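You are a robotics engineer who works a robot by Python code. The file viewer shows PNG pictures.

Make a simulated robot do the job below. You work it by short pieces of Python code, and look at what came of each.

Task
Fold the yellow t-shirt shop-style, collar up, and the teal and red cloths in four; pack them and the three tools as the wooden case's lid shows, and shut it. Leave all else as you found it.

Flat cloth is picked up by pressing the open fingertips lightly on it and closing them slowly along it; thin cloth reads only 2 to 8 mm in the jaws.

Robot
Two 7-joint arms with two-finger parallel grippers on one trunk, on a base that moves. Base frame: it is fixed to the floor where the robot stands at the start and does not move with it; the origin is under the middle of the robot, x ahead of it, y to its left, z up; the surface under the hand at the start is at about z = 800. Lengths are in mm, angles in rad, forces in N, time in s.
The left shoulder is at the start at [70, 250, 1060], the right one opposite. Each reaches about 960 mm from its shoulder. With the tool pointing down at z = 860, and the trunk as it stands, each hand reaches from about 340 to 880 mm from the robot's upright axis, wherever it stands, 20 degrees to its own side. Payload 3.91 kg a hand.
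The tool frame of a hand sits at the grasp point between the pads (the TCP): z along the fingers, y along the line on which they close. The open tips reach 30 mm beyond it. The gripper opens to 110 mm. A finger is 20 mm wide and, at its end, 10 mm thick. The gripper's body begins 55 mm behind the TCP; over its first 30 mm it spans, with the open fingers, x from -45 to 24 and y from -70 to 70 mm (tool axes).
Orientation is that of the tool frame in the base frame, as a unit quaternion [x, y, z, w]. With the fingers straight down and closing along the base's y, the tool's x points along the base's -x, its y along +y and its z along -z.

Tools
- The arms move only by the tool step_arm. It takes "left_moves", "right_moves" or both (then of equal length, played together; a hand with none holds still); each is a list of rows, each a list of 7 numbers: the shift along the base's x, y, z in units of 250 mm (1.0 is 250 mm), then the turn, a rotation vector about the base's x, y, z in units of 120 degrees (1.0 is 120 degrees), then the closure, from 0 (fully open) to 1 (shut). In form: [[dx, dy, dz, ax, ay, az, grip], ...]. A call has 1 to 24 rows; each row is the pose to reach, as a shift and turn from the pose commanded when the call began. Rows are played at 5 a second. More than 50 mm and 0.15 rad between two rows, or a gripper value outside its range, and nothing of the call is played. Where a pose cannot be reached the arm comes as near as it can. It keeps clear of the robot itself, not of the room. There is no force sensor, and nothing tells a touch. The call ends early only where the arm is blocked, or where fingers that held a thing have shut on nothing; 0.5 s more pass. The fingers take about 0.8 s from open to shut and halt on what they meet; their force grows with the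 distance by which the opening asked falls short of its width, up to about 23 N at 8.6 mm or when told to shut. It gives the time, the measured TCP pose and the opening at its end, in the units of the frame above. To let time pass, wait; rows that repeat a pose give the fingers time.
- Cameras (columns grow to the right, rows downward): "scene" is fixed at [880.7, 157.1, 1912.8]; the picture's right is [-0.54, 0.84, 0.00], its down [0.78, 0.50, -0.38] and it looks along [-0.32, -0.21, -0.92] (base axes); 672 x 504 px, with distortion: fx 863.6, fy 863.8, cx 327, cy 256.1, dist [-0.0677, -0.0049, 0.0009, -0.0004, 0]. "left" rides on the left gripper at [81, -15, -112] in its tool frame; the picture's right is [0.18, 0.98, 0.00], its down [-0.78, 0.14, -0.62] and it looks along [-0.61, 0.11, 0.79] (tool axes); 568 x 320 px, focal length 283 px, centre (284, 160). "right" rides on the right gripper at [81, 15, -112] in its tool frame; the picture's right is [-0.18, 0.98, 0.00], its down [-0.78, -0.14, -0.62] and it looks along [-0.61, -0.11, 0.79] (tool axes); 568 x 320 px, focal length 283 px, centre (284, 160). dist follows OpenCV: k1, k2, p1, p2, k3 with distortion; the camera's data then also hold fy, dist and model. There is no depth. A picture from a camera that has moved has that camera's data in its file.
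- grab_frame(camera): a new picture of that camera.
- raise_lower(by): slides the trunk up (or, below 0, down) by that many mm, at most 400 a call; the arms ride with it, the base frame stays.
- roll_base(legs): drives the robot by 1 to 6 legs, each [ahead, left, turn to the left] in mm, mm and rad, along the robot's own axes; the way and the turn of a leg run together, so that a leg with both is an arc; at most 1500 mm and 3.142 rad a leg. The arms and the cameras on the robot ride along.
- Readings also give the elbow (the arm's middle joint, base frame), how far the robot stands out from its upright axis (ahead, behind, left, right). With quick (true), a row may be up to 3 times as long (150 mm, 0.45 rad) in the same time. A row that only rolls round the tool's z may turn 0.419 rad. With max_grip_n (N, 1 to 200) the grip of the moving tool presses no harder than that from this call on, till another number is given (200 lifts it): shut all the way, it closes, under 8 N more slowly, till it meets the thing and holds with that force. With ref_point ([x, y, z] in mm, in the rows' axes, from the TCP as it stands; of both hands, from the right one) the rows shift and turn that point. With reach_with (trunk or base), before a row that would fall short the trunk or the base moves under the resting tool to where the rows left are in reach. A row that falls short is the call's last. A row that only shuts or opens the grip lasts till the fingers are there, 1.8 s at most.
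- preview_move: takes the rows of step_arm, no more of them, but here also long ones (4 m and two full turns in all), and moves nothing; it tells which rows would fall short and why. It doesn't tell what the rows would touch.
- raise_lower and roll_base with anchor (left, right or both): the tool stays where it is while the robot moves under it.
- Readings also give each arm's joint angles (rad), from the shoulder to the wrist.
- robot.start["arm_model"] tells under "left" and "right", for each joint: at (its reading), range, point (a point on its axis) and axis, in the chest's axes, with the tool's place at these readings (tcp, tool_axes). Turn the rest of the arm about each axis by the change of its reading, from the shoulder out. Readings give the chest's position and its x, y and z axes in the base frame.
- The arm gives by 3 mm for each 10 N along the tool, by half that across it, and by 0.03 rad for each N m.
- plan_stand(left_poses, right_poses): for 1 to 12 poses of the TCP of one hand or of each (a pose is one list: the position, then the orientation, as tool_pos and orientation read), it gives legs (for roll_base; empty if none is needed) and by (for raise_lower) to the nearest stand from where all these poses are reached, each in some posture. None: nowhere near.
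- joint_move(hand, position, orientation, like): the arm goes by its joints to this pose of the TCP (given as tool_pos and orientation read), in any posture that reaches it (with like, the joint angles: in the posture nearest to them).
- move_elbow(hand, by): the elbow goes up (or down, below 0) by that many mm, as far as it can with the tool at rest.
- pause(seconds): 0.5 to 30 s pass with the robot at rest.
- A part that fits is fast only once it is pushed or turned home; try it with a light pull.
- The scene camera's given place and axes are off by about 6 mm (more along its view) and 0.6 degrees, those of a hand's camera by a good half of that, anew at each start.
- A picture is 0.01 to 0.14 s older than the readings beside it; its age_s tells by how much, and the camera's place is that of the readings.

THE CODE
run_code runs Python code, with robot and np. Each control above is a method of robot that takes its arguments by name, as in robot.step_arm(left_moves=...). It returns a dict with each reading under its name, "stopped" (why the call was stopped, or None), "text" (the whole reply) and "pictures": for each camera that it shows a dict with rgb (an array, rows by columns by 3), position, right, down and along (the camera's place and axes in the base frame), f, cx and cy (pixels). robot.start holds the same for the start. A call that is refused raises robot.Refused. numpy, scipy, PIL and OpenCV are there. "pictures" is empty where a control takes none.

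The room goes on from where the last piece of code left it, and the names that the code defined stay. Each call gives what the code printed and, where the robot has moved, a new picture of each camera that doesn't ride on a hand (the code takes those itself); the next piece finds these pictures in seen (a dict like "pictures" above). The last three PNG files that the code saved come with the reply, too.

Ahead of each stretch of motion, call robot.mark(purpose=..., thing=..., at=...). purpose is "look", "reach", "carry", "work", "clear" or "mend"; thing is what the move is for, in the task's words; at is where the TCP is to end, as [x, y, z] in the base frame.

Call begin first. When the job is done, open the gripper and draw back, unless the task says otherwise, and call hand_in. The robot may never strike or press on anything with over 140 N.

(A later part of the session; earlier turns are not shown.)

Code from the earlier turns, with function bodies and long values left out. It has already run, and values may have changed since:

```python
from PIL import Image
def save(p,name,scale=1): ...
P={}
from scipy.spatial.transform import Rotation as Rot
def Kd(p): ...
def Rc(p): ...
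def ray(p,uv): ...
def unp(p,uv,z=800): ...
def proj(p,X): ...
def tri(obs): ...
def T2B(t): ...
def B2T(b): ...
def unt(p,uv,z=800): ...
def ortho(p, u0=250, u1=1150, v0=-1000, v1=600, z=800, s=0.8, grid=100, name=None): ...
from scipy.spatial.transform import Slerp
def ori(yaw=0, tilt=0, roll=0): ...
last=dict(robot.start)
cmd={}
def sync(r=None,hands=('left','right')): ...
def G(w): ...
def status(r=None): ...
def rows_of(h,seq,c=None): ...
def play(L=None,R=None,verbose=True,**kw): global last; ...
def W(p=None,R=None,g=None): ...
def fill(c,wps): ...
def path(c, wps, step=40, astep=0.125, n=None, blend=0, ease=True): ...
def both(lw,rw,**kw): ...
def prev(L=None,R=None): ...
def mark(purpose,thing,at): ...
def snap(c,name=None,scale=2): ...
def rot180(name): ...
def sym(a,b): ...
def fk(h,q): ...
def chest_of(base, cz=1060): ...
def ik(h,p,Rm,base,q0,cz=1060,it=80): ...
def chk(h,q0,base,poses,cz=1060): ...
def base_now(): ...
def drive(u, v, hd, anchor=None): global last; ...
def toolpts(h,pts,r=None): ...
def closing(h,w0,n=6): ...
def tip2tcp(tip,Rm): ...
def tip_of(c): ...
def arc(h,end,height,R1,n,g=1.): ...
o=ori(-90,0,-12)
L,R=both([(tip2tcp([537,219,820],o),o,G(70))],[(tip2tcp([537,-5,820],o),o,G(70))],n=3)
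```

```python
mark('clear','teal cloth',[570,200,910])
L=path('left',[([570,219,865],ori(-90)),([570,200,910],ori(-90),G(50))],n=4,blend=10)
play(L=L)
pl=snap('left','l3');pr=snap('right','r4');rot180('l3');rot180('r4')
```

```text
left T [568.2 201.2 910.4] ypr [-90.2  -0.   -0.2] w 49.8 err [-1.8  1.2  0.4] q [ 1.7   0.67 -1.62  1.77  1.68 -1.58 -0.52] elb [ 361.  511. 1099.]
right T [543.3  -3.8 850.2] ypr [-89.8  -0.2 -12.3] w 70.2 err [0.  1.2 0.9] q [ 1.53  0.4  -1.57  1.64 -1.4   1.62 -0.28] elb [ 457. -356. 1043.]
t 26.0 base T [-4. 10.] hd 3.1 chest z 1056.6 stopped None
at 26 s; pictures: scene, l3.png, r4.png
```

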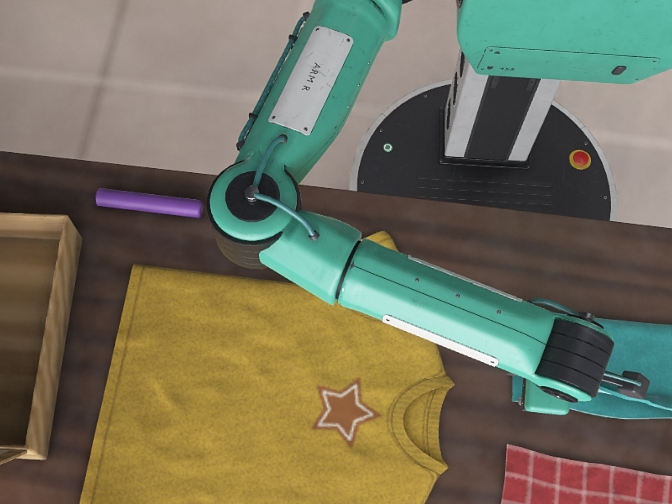

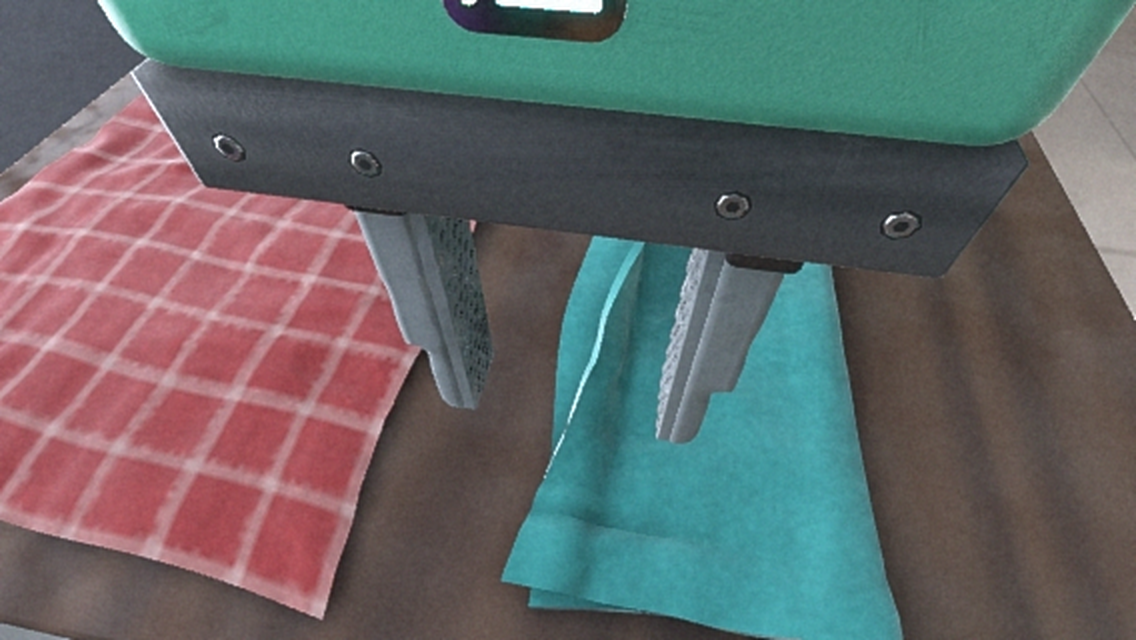

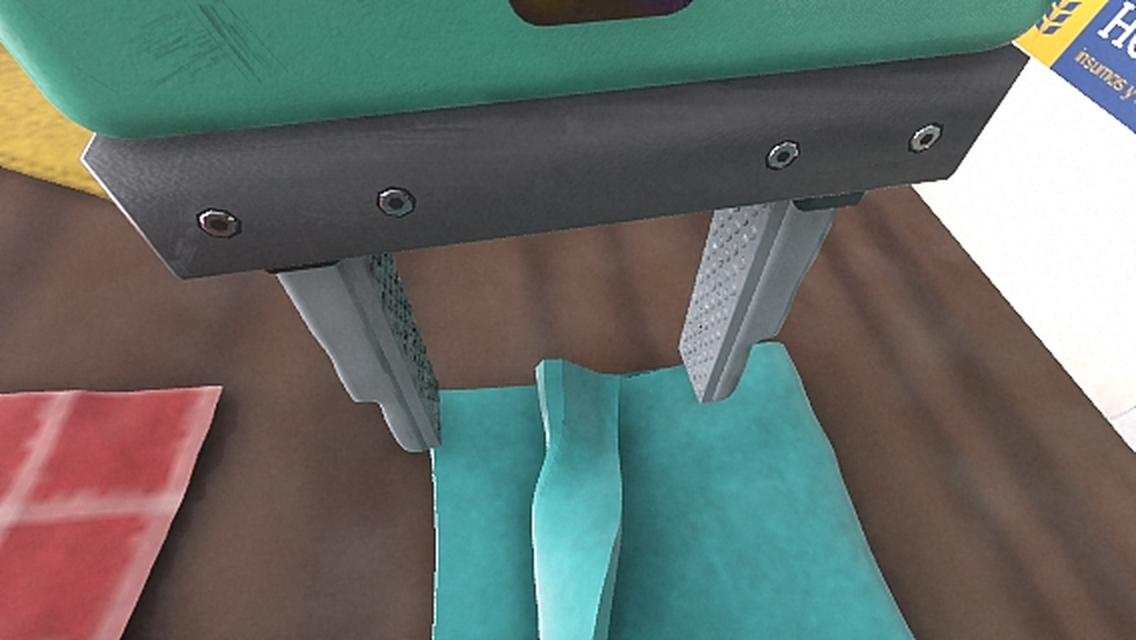

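```python
mark('work','teal cloth',[600,-20,843])
o=ori(-90)
R=path('right',[([535,55,846],o,G(70)),([548,50,839],o),([572,10,839],o),([598,-15,840],o,G(60)),([600,-30,900],o,G(50))],step=18,blend=6)
print(len(R));play(R=R)
pl=snap('left','l3');pr=snap('right','r4');rot180('l3');rot180('r4')
```

```text
14
left T [568.2 201.1 910.1] ypr [-90.2  -0.   -0.2] w 49.8 err [-1.8  1.1  0.1] q [ 1.7   0.67 -1.62  1.77  1.68 -1.58 -0.52] elb [ 361.  511. 1099.]
right T [599.9 -28.9 901. ] ypr [-89.9  -0.   -0.2] w 51.5 err [-0.1  1.1  1. ] q [ 1.63  0.44 -1.56  1.62 -1.52  1.61 -0.35] elb [ 452. -371. 1079.]
t 29.4 base T [-4. 10.] hd 3.1 chest z 1056.6 stopped None
at 29 s; pictures: scene, l3.png, r4.png
```

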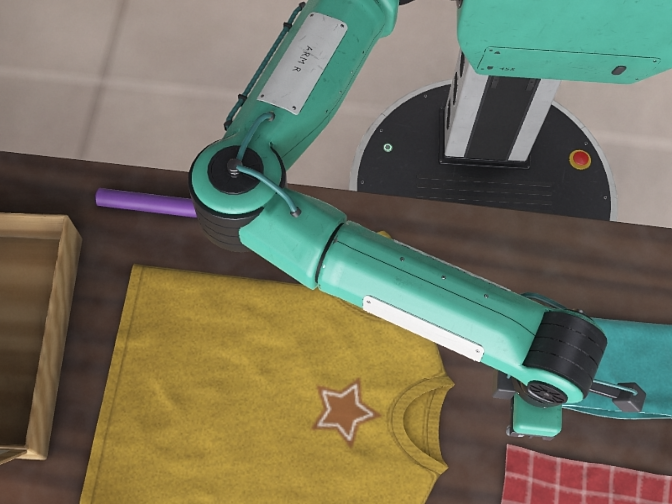

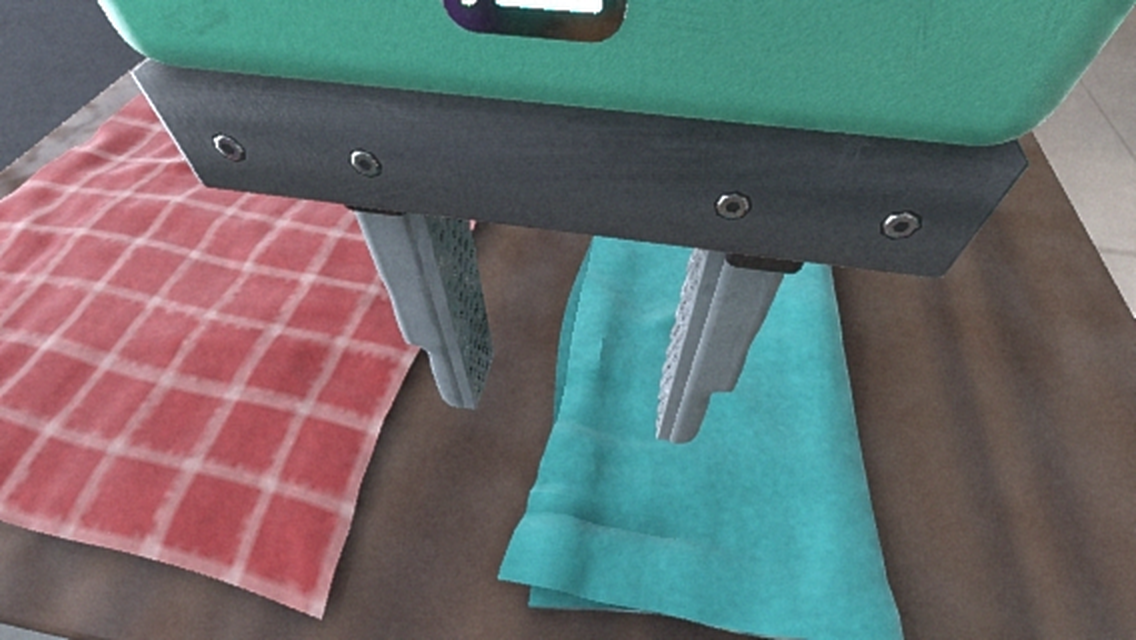

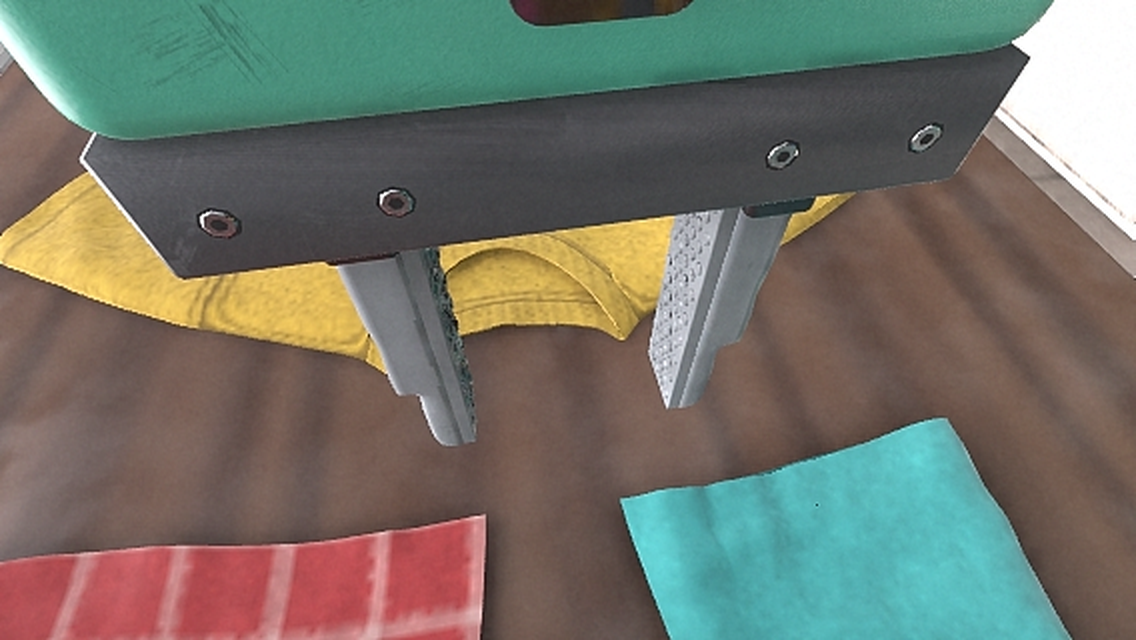

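```python
a=ortho(pl,u0=400,u1=700,v0=0,v1=300,z=803,s=2.2,grid=50);b=ortho(pr,u0=400,u1=700,v0=-200,v1=100,z=803,s=2.2,grid=50)
Image.fromarray(np.hstack([a,b])).save('o1.png')
chk('left',last['left_joint angles'],base_now(),[([515,0,832],(0,)),([515,100,900],(0,0,-15)),([515,210,850],(0,0,-30))])
chk('right',last['right_joint angles'],base_now(),[([515,0,832],(0,)),([515,100,900],(0,0,-15)),([515,210,850],(0,0,-30))])
```

```text
left [515, 0, 832] (0,) q [ 1.61  0.24 -1.72  1.72  1.59 -1.43  1.43] err 0 0.0 elb [ 443.  360. 1073.]
left [515, 100, 900] (0, 0, -15) q [ 1.62  0.61 -1.58  1.92  1.7  -1.33  1.25] err 0 0.0 elb [ 382.  495. 1079.]
left [515, 210, 850] (0, 0, -30) q [ 1.43  0.96 -1.53  1.96  1.81 -1.12  0.86] err 0 0.0 elb [ 282.  593. 1028.]
right [515, 0, 832] (0,) q [ 1.52  0.44 -1.62  1.86 -1.63  1.52 -1.67] err 0 0.0 elb [ 460. -366. 1043.]
right [515, 100, 900] (0, 0, -15) q [ 1.66  0.06 -1.62  1.55 -1.49  1.79 -1.61] err 0 0.0 elb [ 480. -219. 1098.]
right [515, 210, 850] (0, 0, -30) q [ 1.61 -0.37 -1.77  1.01 -1.5   1.93 -1.74] err 0 0.0 elb [ 438.  -53. 1071.]
at 29 s; pictures: o1.png
```

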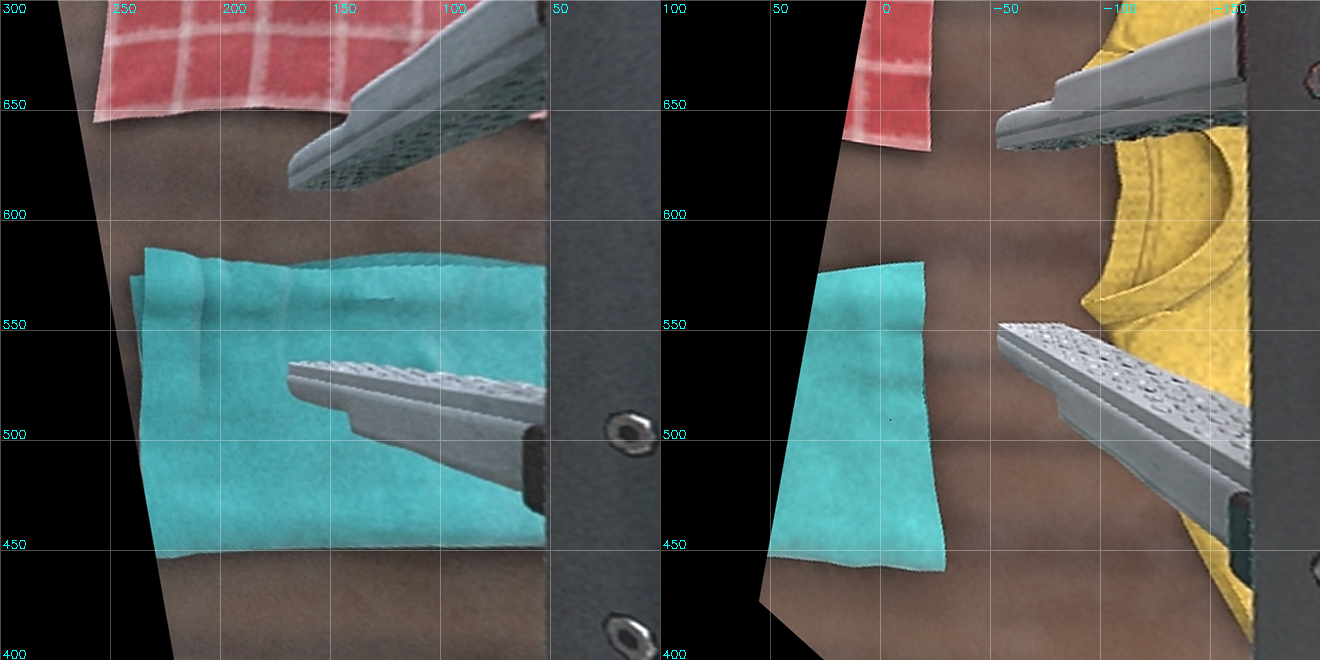

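```python
mark('reach','teal cloth',[520,-6,880])
o=ori(0,0,4)
L,R=both([([520,-8,880],o,G(40))],[([690,-170,1060],ori(-70,15),G(40))],step=42,astep=.14)
prev(L,R);play(L,R)
pl=snap('left','l3');pr=snap('right','r5');rot180('l3');rot180('r5')
ortho(pl,u0=400,u1=700,v0=-150,v1=250,z=803,s=2.2,grid=50,name='o1.png');
```

```text
every row is in reach
left T [518.7  -7.4 880.6] ypr [-0.3  0.2  4. ] w 40.6 err [-1.3  0.6  0.6] q [ 1.71  0.2  -1.69  1.68  1.68 -1.53  1.42] elb [ 439.  341. 1110.]
right T [ 690.5 -168.6 1060.1] ypr [-70.  15.   0.] w 39.5 err [0.5 1.4 0.1] q [ 1.98  0.49 -1.75  1.32 -1.46  1.8  -1.09] elb [ 416. -390. 1201.]
t 33.1 base T [-4. 10.] hd 3.1 chest z 1057.9 stopped None
at 33 s; pictures: scene, l3.png, r5.png, o1.png
```

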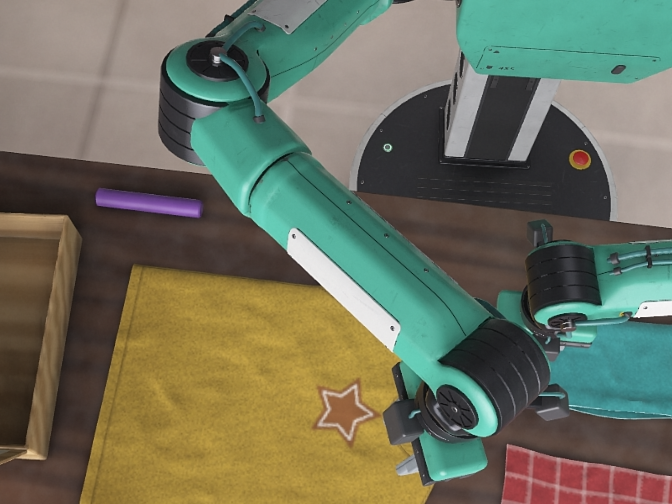

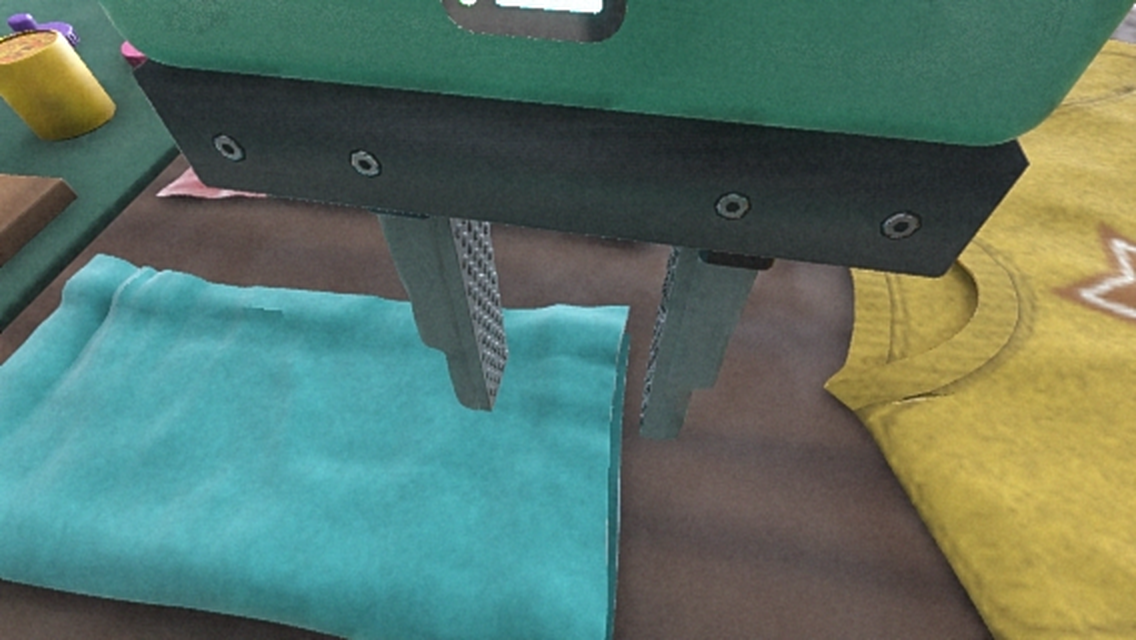

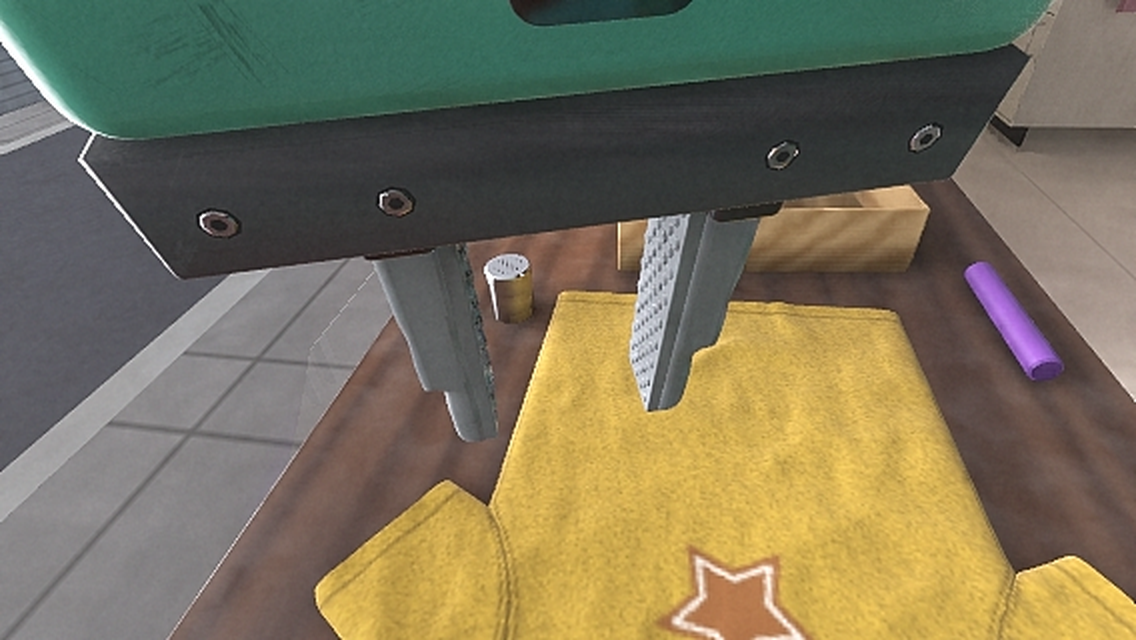

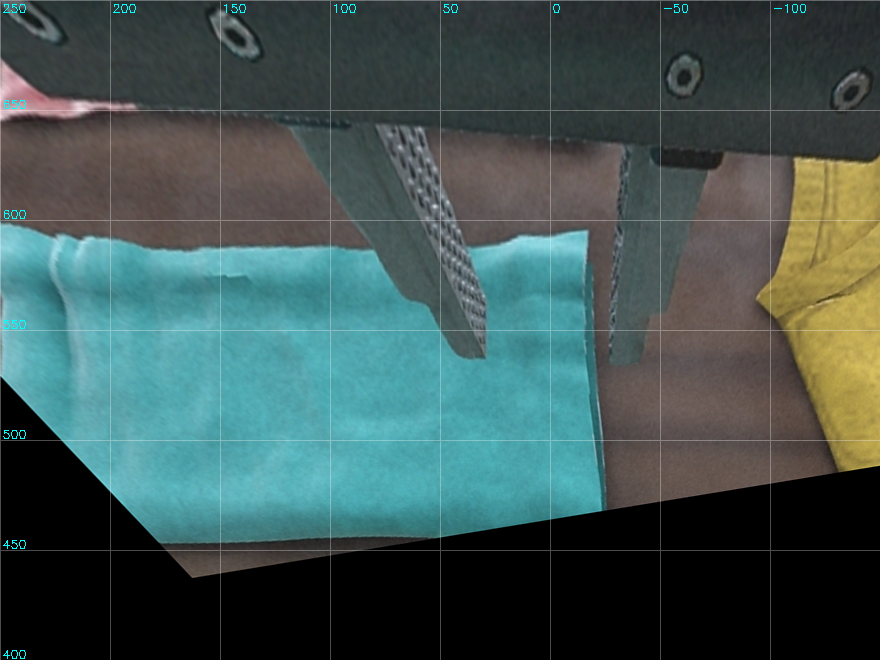

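```python
def pinch_rows(tip,Rm,w0,keep=0,n=7,above=12,g0=None):
    # descend to the tip place, then close; keep=+1/-1: the finger on the tool's +y/-y side stays where it is
    y=B2T(Rm.apply([0,1,0]));y[2]=0;y/=np.linalg.norm(y)
    c=tip2tcp(tip,Rm);out=[(c+[0,0,dz],Rm,G(w0)) for dz in (above,4,0)]
    for w in np.linspace(w0,0,n+1)[1:]:
        out.append((c+keep*y*(w0-max(w,6))/2,Rm,G(w)))
    out.append(out[-1])
    return out
o=ori(0,0,4)
rows=pinch_rows([521,-5,799.5],o,40,keep=1)
L=path('left',[(rows[0][0]+[0,0,15],)],n=1)+rows
mark('reach','teal cloth',rows[-1][0])
play(L=L)
pl=snap('left','l3');rot180('l3')
Image.fromarray(P['r5']['rgb'].astype(np.uint8)).rotate(180).crop((80,100,300,320)).resize((880,880),Image.LANCZOS).save('c.png')
```

```text
left T [519.7  10.  833.2] ypr [-0.3  0.2  3.6] w 10.6 err [-1.3  0.1  3.8] q [ 1.64  0.24 -1.73  1.71  1.6  -1.48  1.41] elb [ 440.  357. 1081.]
right T [ 690.  -169.  1060.3] ypr [-70.1  14.9   0.1] w 39.5 err [-0.   1.   0.3] q [ 1.98  0.49 -1.75  1.32 -1.46  1.8  -1.09] elb [ 416. -390. 1201.]
t 35.5 base T [-4. 10.] hd 3.1 chest z 1057.9 stopped None
at 36 s; pictures: scene, l3.png, c.png
```

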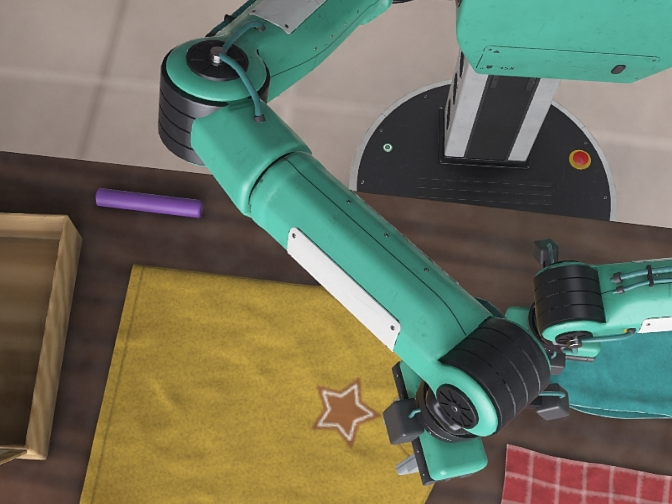

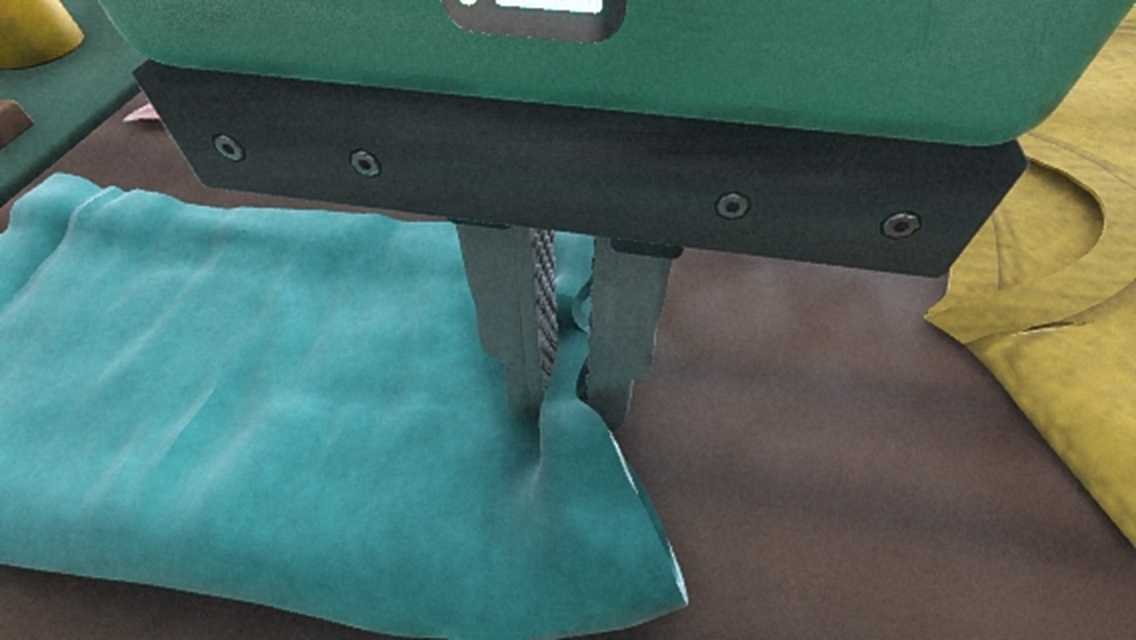

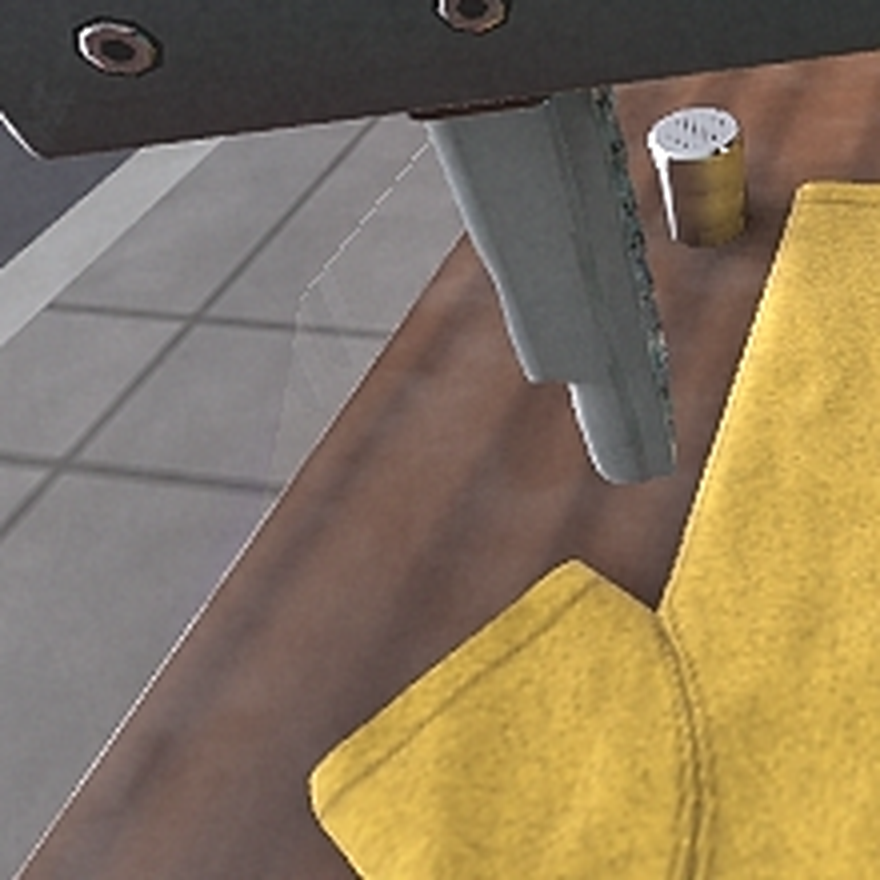

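```python
L=arc('left',[521,201,826],62,ori(0,0,-30),12)
mark('work','teal cloth',L[-1][0])
play(L=L)
pl=snap('left','l3');rot180('l3')
ortho(pl,u0=400,u1=700,v0=-50,v1=350,z=805,s=2.2,grid=50,name='o1.png');
```

```text
left T [520.  217.  853.1] ypr [ -0.2   0.3 -30.2] w 6.7 err [-1.   1.   1.1] q [ 1.44  0.97 -1.52  1.94  1.82 -1.14  0.83] elb [ 274.  594. 1029.]
right T [ 689.8 -167.5 1060.6] ypr [-70.  15.   0.] w 39.5 err [-0.2  2.5  0.6] q [ 1.98  0.49 -1.75  1.32 -1.46  1.8  -1.09] elb [ 416. -390. 1201.]
t 39.0 base T [-4. 10.] hd 3.1 chest z 1058.1 stopped None
at 39 s; pictures: scene, l3.png, o1.png
```

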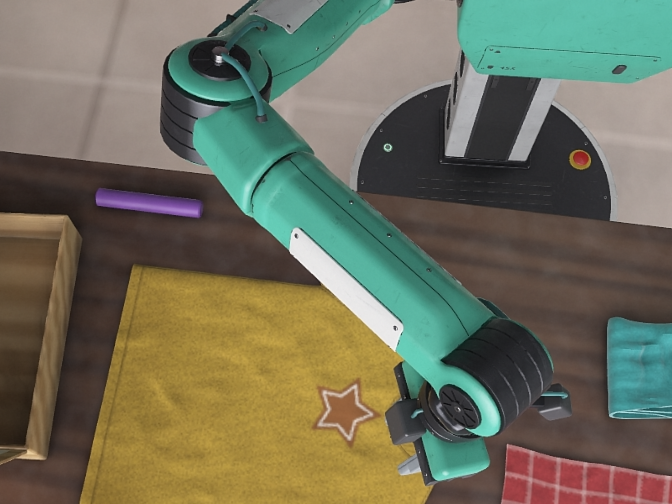

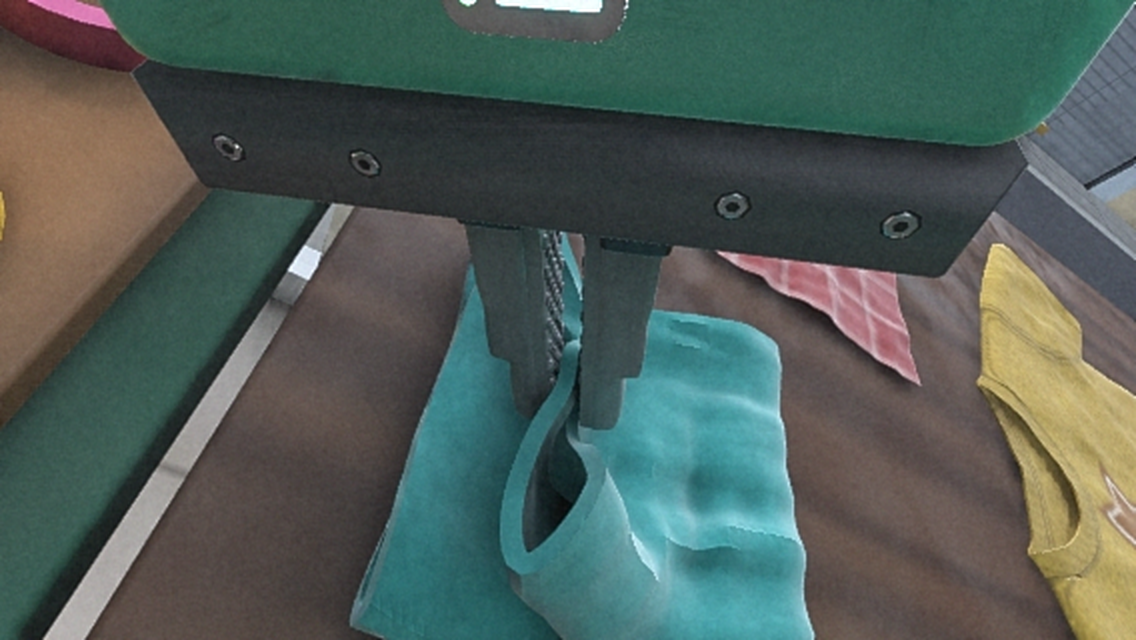

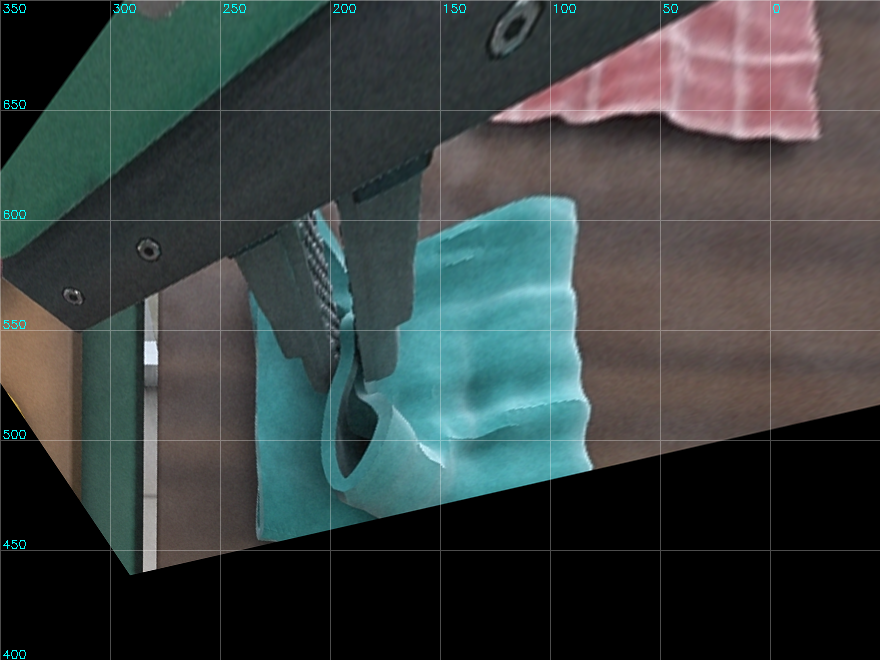

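```python
s=seen['scene']
print(unt(s,[[608,325],[607,365],[609,410],[640,319],[640,418]],808).round(0))
print(unt(P['s1'],[[518,310],[513,330],[512,400]],801).round(0))
Image.fromarray(s['rgb'].astype(np.uint8)).crop((572,290,672,440)).resize((700,1050),Image.LANCZOS).save('c.png')
```

```text
[[461.  92. 808.]
 [517.  91. 808.]
 [577.  94. 808.]
 [446. 135. 808.]
 [583. 135. 808.]]
[[452. -30. 801.]
 [482. -35. 801.]
 [578. -32. 801.]]
at 39 s; pictures: c.png
```

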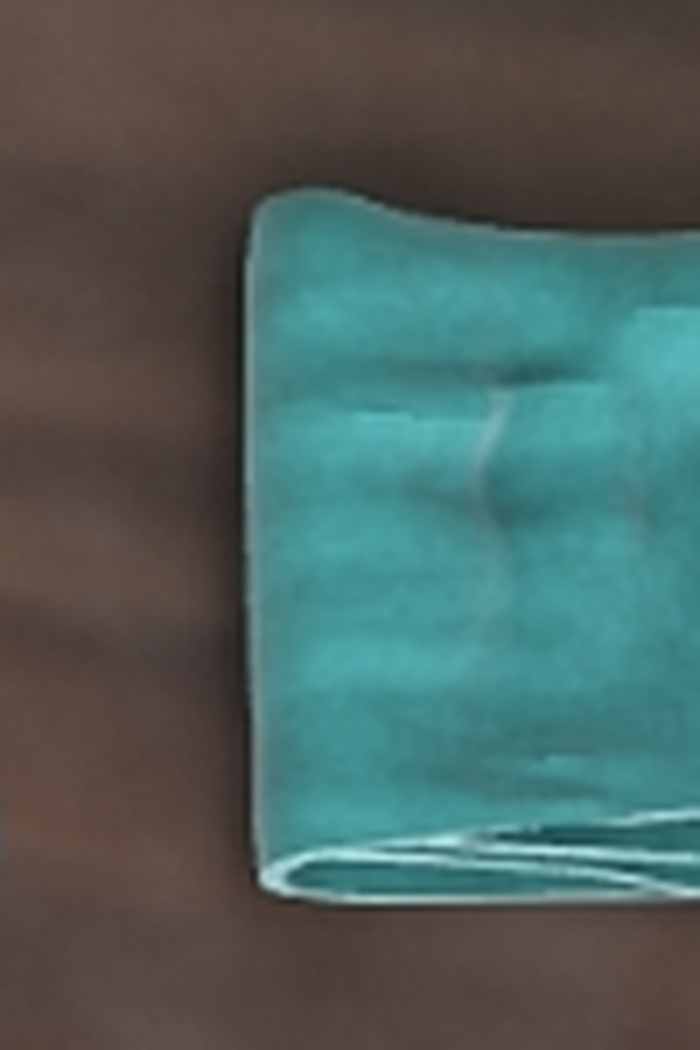

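```python
o=ori(0,0,-30);o2=ori(0,0,-12)
mark('clear','teal cloth',[521,240,910])
L=[(tip2tcp([521,210,824],o),o,1.),(tip2tcp([521,216,822],o),o,1.),(tip2tcp([521,217,823],o),o,G(20)),(tip2tcp([521,222,823],ori(0,0,-22)),ori(0,0,-22),G(36)),
   (tip2tcp([521,234,822],ori(0,0,-16)),ori(0,0,-16),G(40)),(tip2tcp([521,248,822],o2),o2,G(40))]
L+=path(L[-1],[([521,258,875],ori(0,0,-5)),([530,230,930],ori(0))],n=4)
play(L=L)
pl=snap('left','l3');rot180('l3')
ortho(pl,u0=400,u1=700,v0=-50,v1=350,z=808,s=2.2,grid=50,name='o1.png');
```

```text
left T [529.4 230.1 930.4] ypr [-0.2 -0.1  0. ] w 40.2 err [-0.6  0.1  0.4] q [ 1.74  0.78 -1.61  1.9   1.71 -1.61  1.07] elb [ 331.  545. 1107.]
right T [ 690.  -167.7 1060.6] ypr [-70.  15.   0.] w 39.5 err [-0.   2.3  0.6] q [ 1.99  0.49 -1.75  1.32 -1.46  1.8  -1.09] elb [ 416. -390. 1200.]
t 41.6 base T [-4. 10.] hd 3.1 chest z 1057.1 stopped None
at 42 s; pictures: scene, l3.png, o1.png
```

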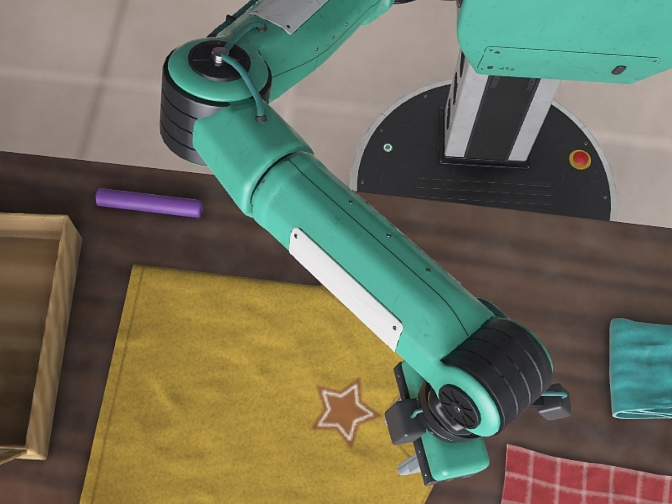

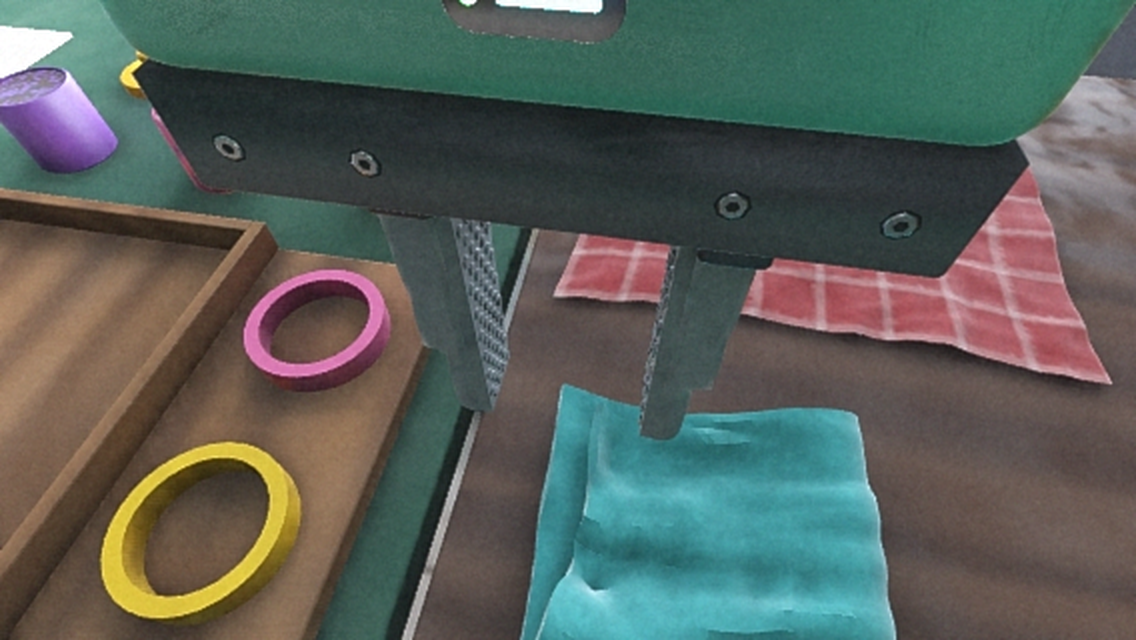

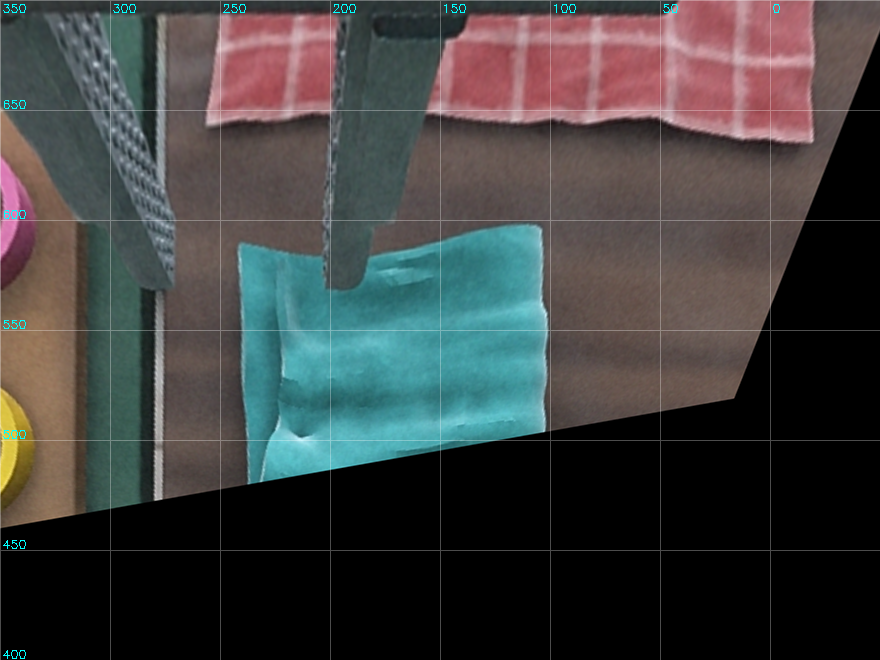

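```python
def crop(p,box,k=5,name='c.png',rot=True):
    im=Image.fromarray(p['rgb'].astype(np.uint8))
    if rot: im=im.rotate(180)
    im=im.crop(box);im.resize((im.width*k,im.height*k),Image.BICUBIC).save(name)
crop(pl,(240,175,460,320),6)
crop(seen['scene'],(572,290,672,440),7,'c2.png',False)
```

```text
at 42 s; pictures: c.png, c2.png
```

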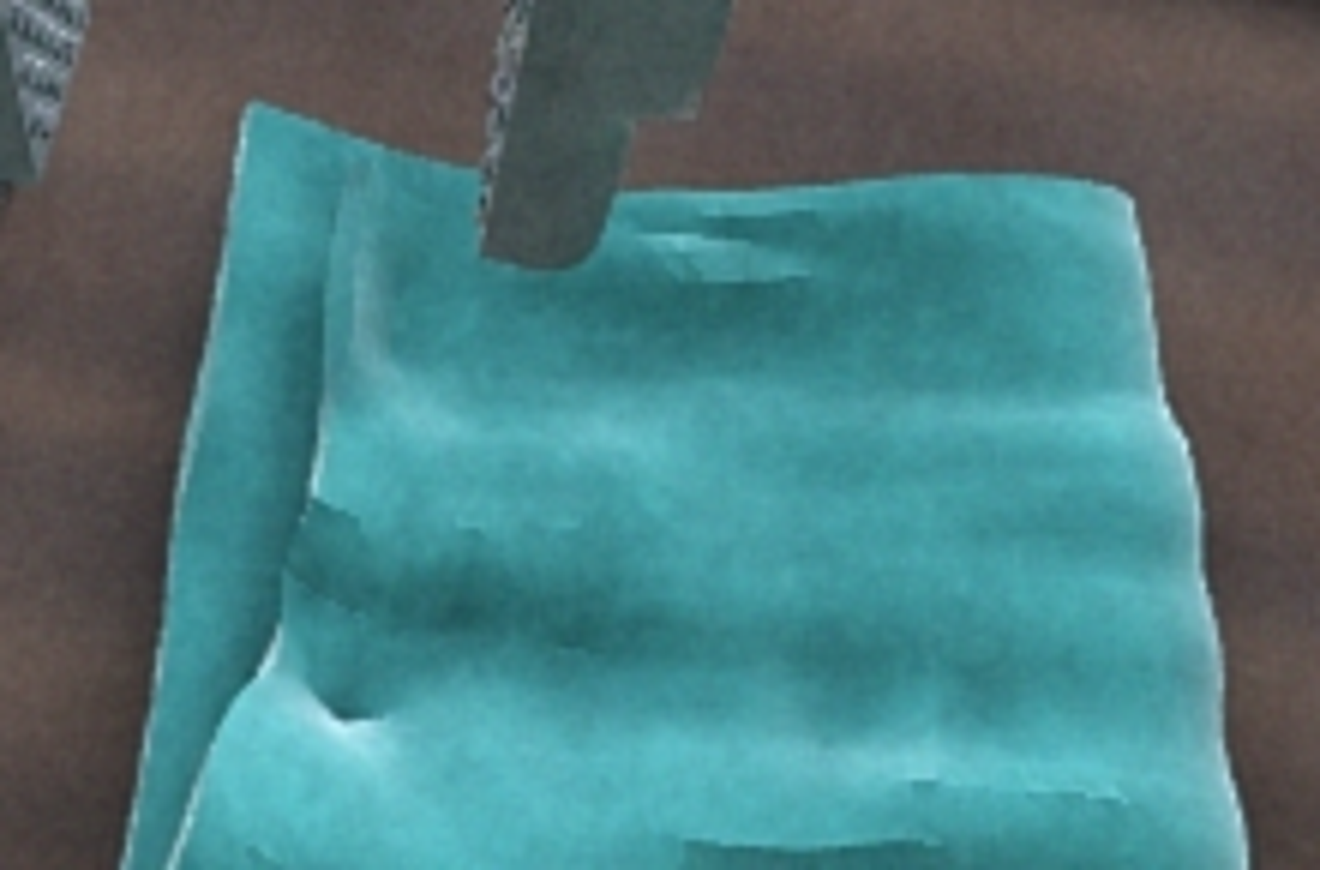

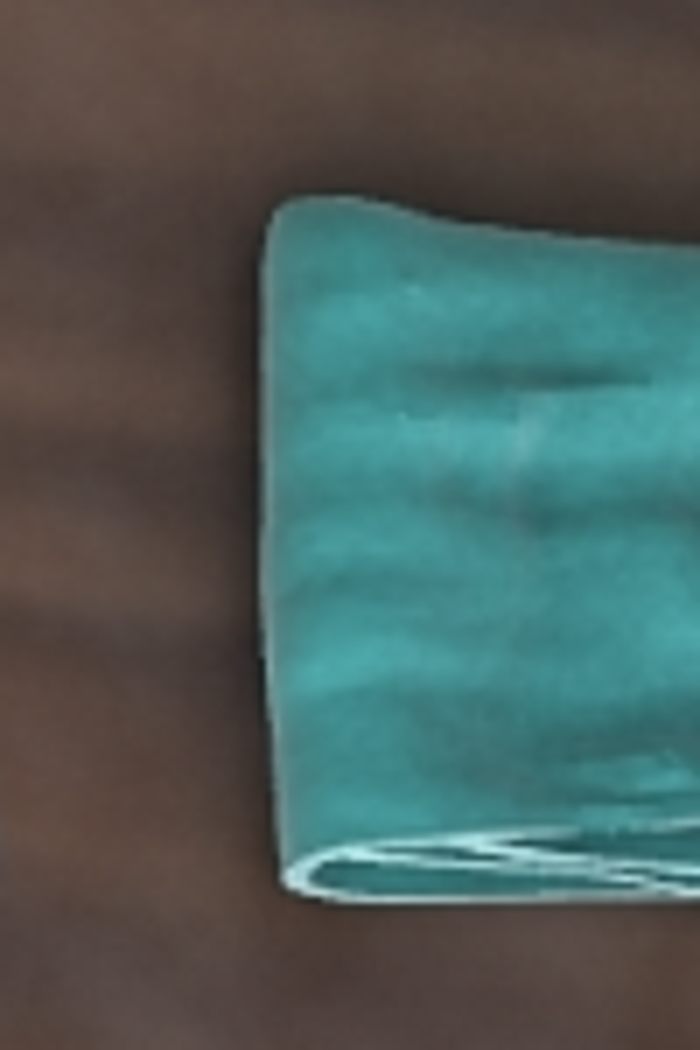

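```python
mark('reach','red cloth',[850,-15,930])
drive(118,-28,7)
L,R=both([([835,225,950],ori(-90),G(36))],[([880,-12,915],ori(-90),G(36))],step=42,astep=.14)
prev(L,R);play(L,R)
pl=snap('left','l4');pr=snap('right','r6');rot180('l4');rot180('r6')
a=ortho(pl,u0=700,u1=1050,v0=50,v1=350,z=802,s=2.2,grid=50);b=ortho(pr,u0=700,u1=1050,v0=-200,v1=100,z=802,s=2.2,grid=50)
Image.fromarray(np.hstack([a,b])).save('o1.png')
```

```text
left T [633.1 230.2 929.9] ypr [ 3.8 -0.1  0. ] w 40.2 err [0. 0. 0.] q [ 1.74  0.78 -1.61  1.9   1.71 -1.61  1.07] elb [ 412.  530. 1107.]
right T [ 821.3 -155.3 1059.7] ypr [-66.  15.  -0.] w 39.5 err [0. 0. 0.] q [ 1.99  0.49 -1.75  1.32 -1.46  1.8  -1.09] elb [ 563. -396. 1200.]
t 43.3 base T [109. -25.] hd 7.0 chest z 1057.0 stopped None
every row is in reach
left T [834.5 225.7 949.9] ypr [-90.2   0.3  -0.1] w 37.1 err [-0.5  0.7 -0.1] q [ 1.7   0.39 -1.57  1.07  1.66 -1.67 -1.01] elb [ 509.  406. 1105.]
right T [879.7 -13.3 915.1] ypr [-90.    0.4  -0. ] w 36.5 err [-0.3 -1.3  0.1] q [ 1.71  0.18 -1.71  0.9  -1.4   1.57 -0.74] elb [ 609. -272. 1108.]
t 47.0 base T [109. -25.] hd 7.0 chest z 1055.7 stopped None
at 47 s; pictures: scene, l4.png, r6.png, o1.png
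```

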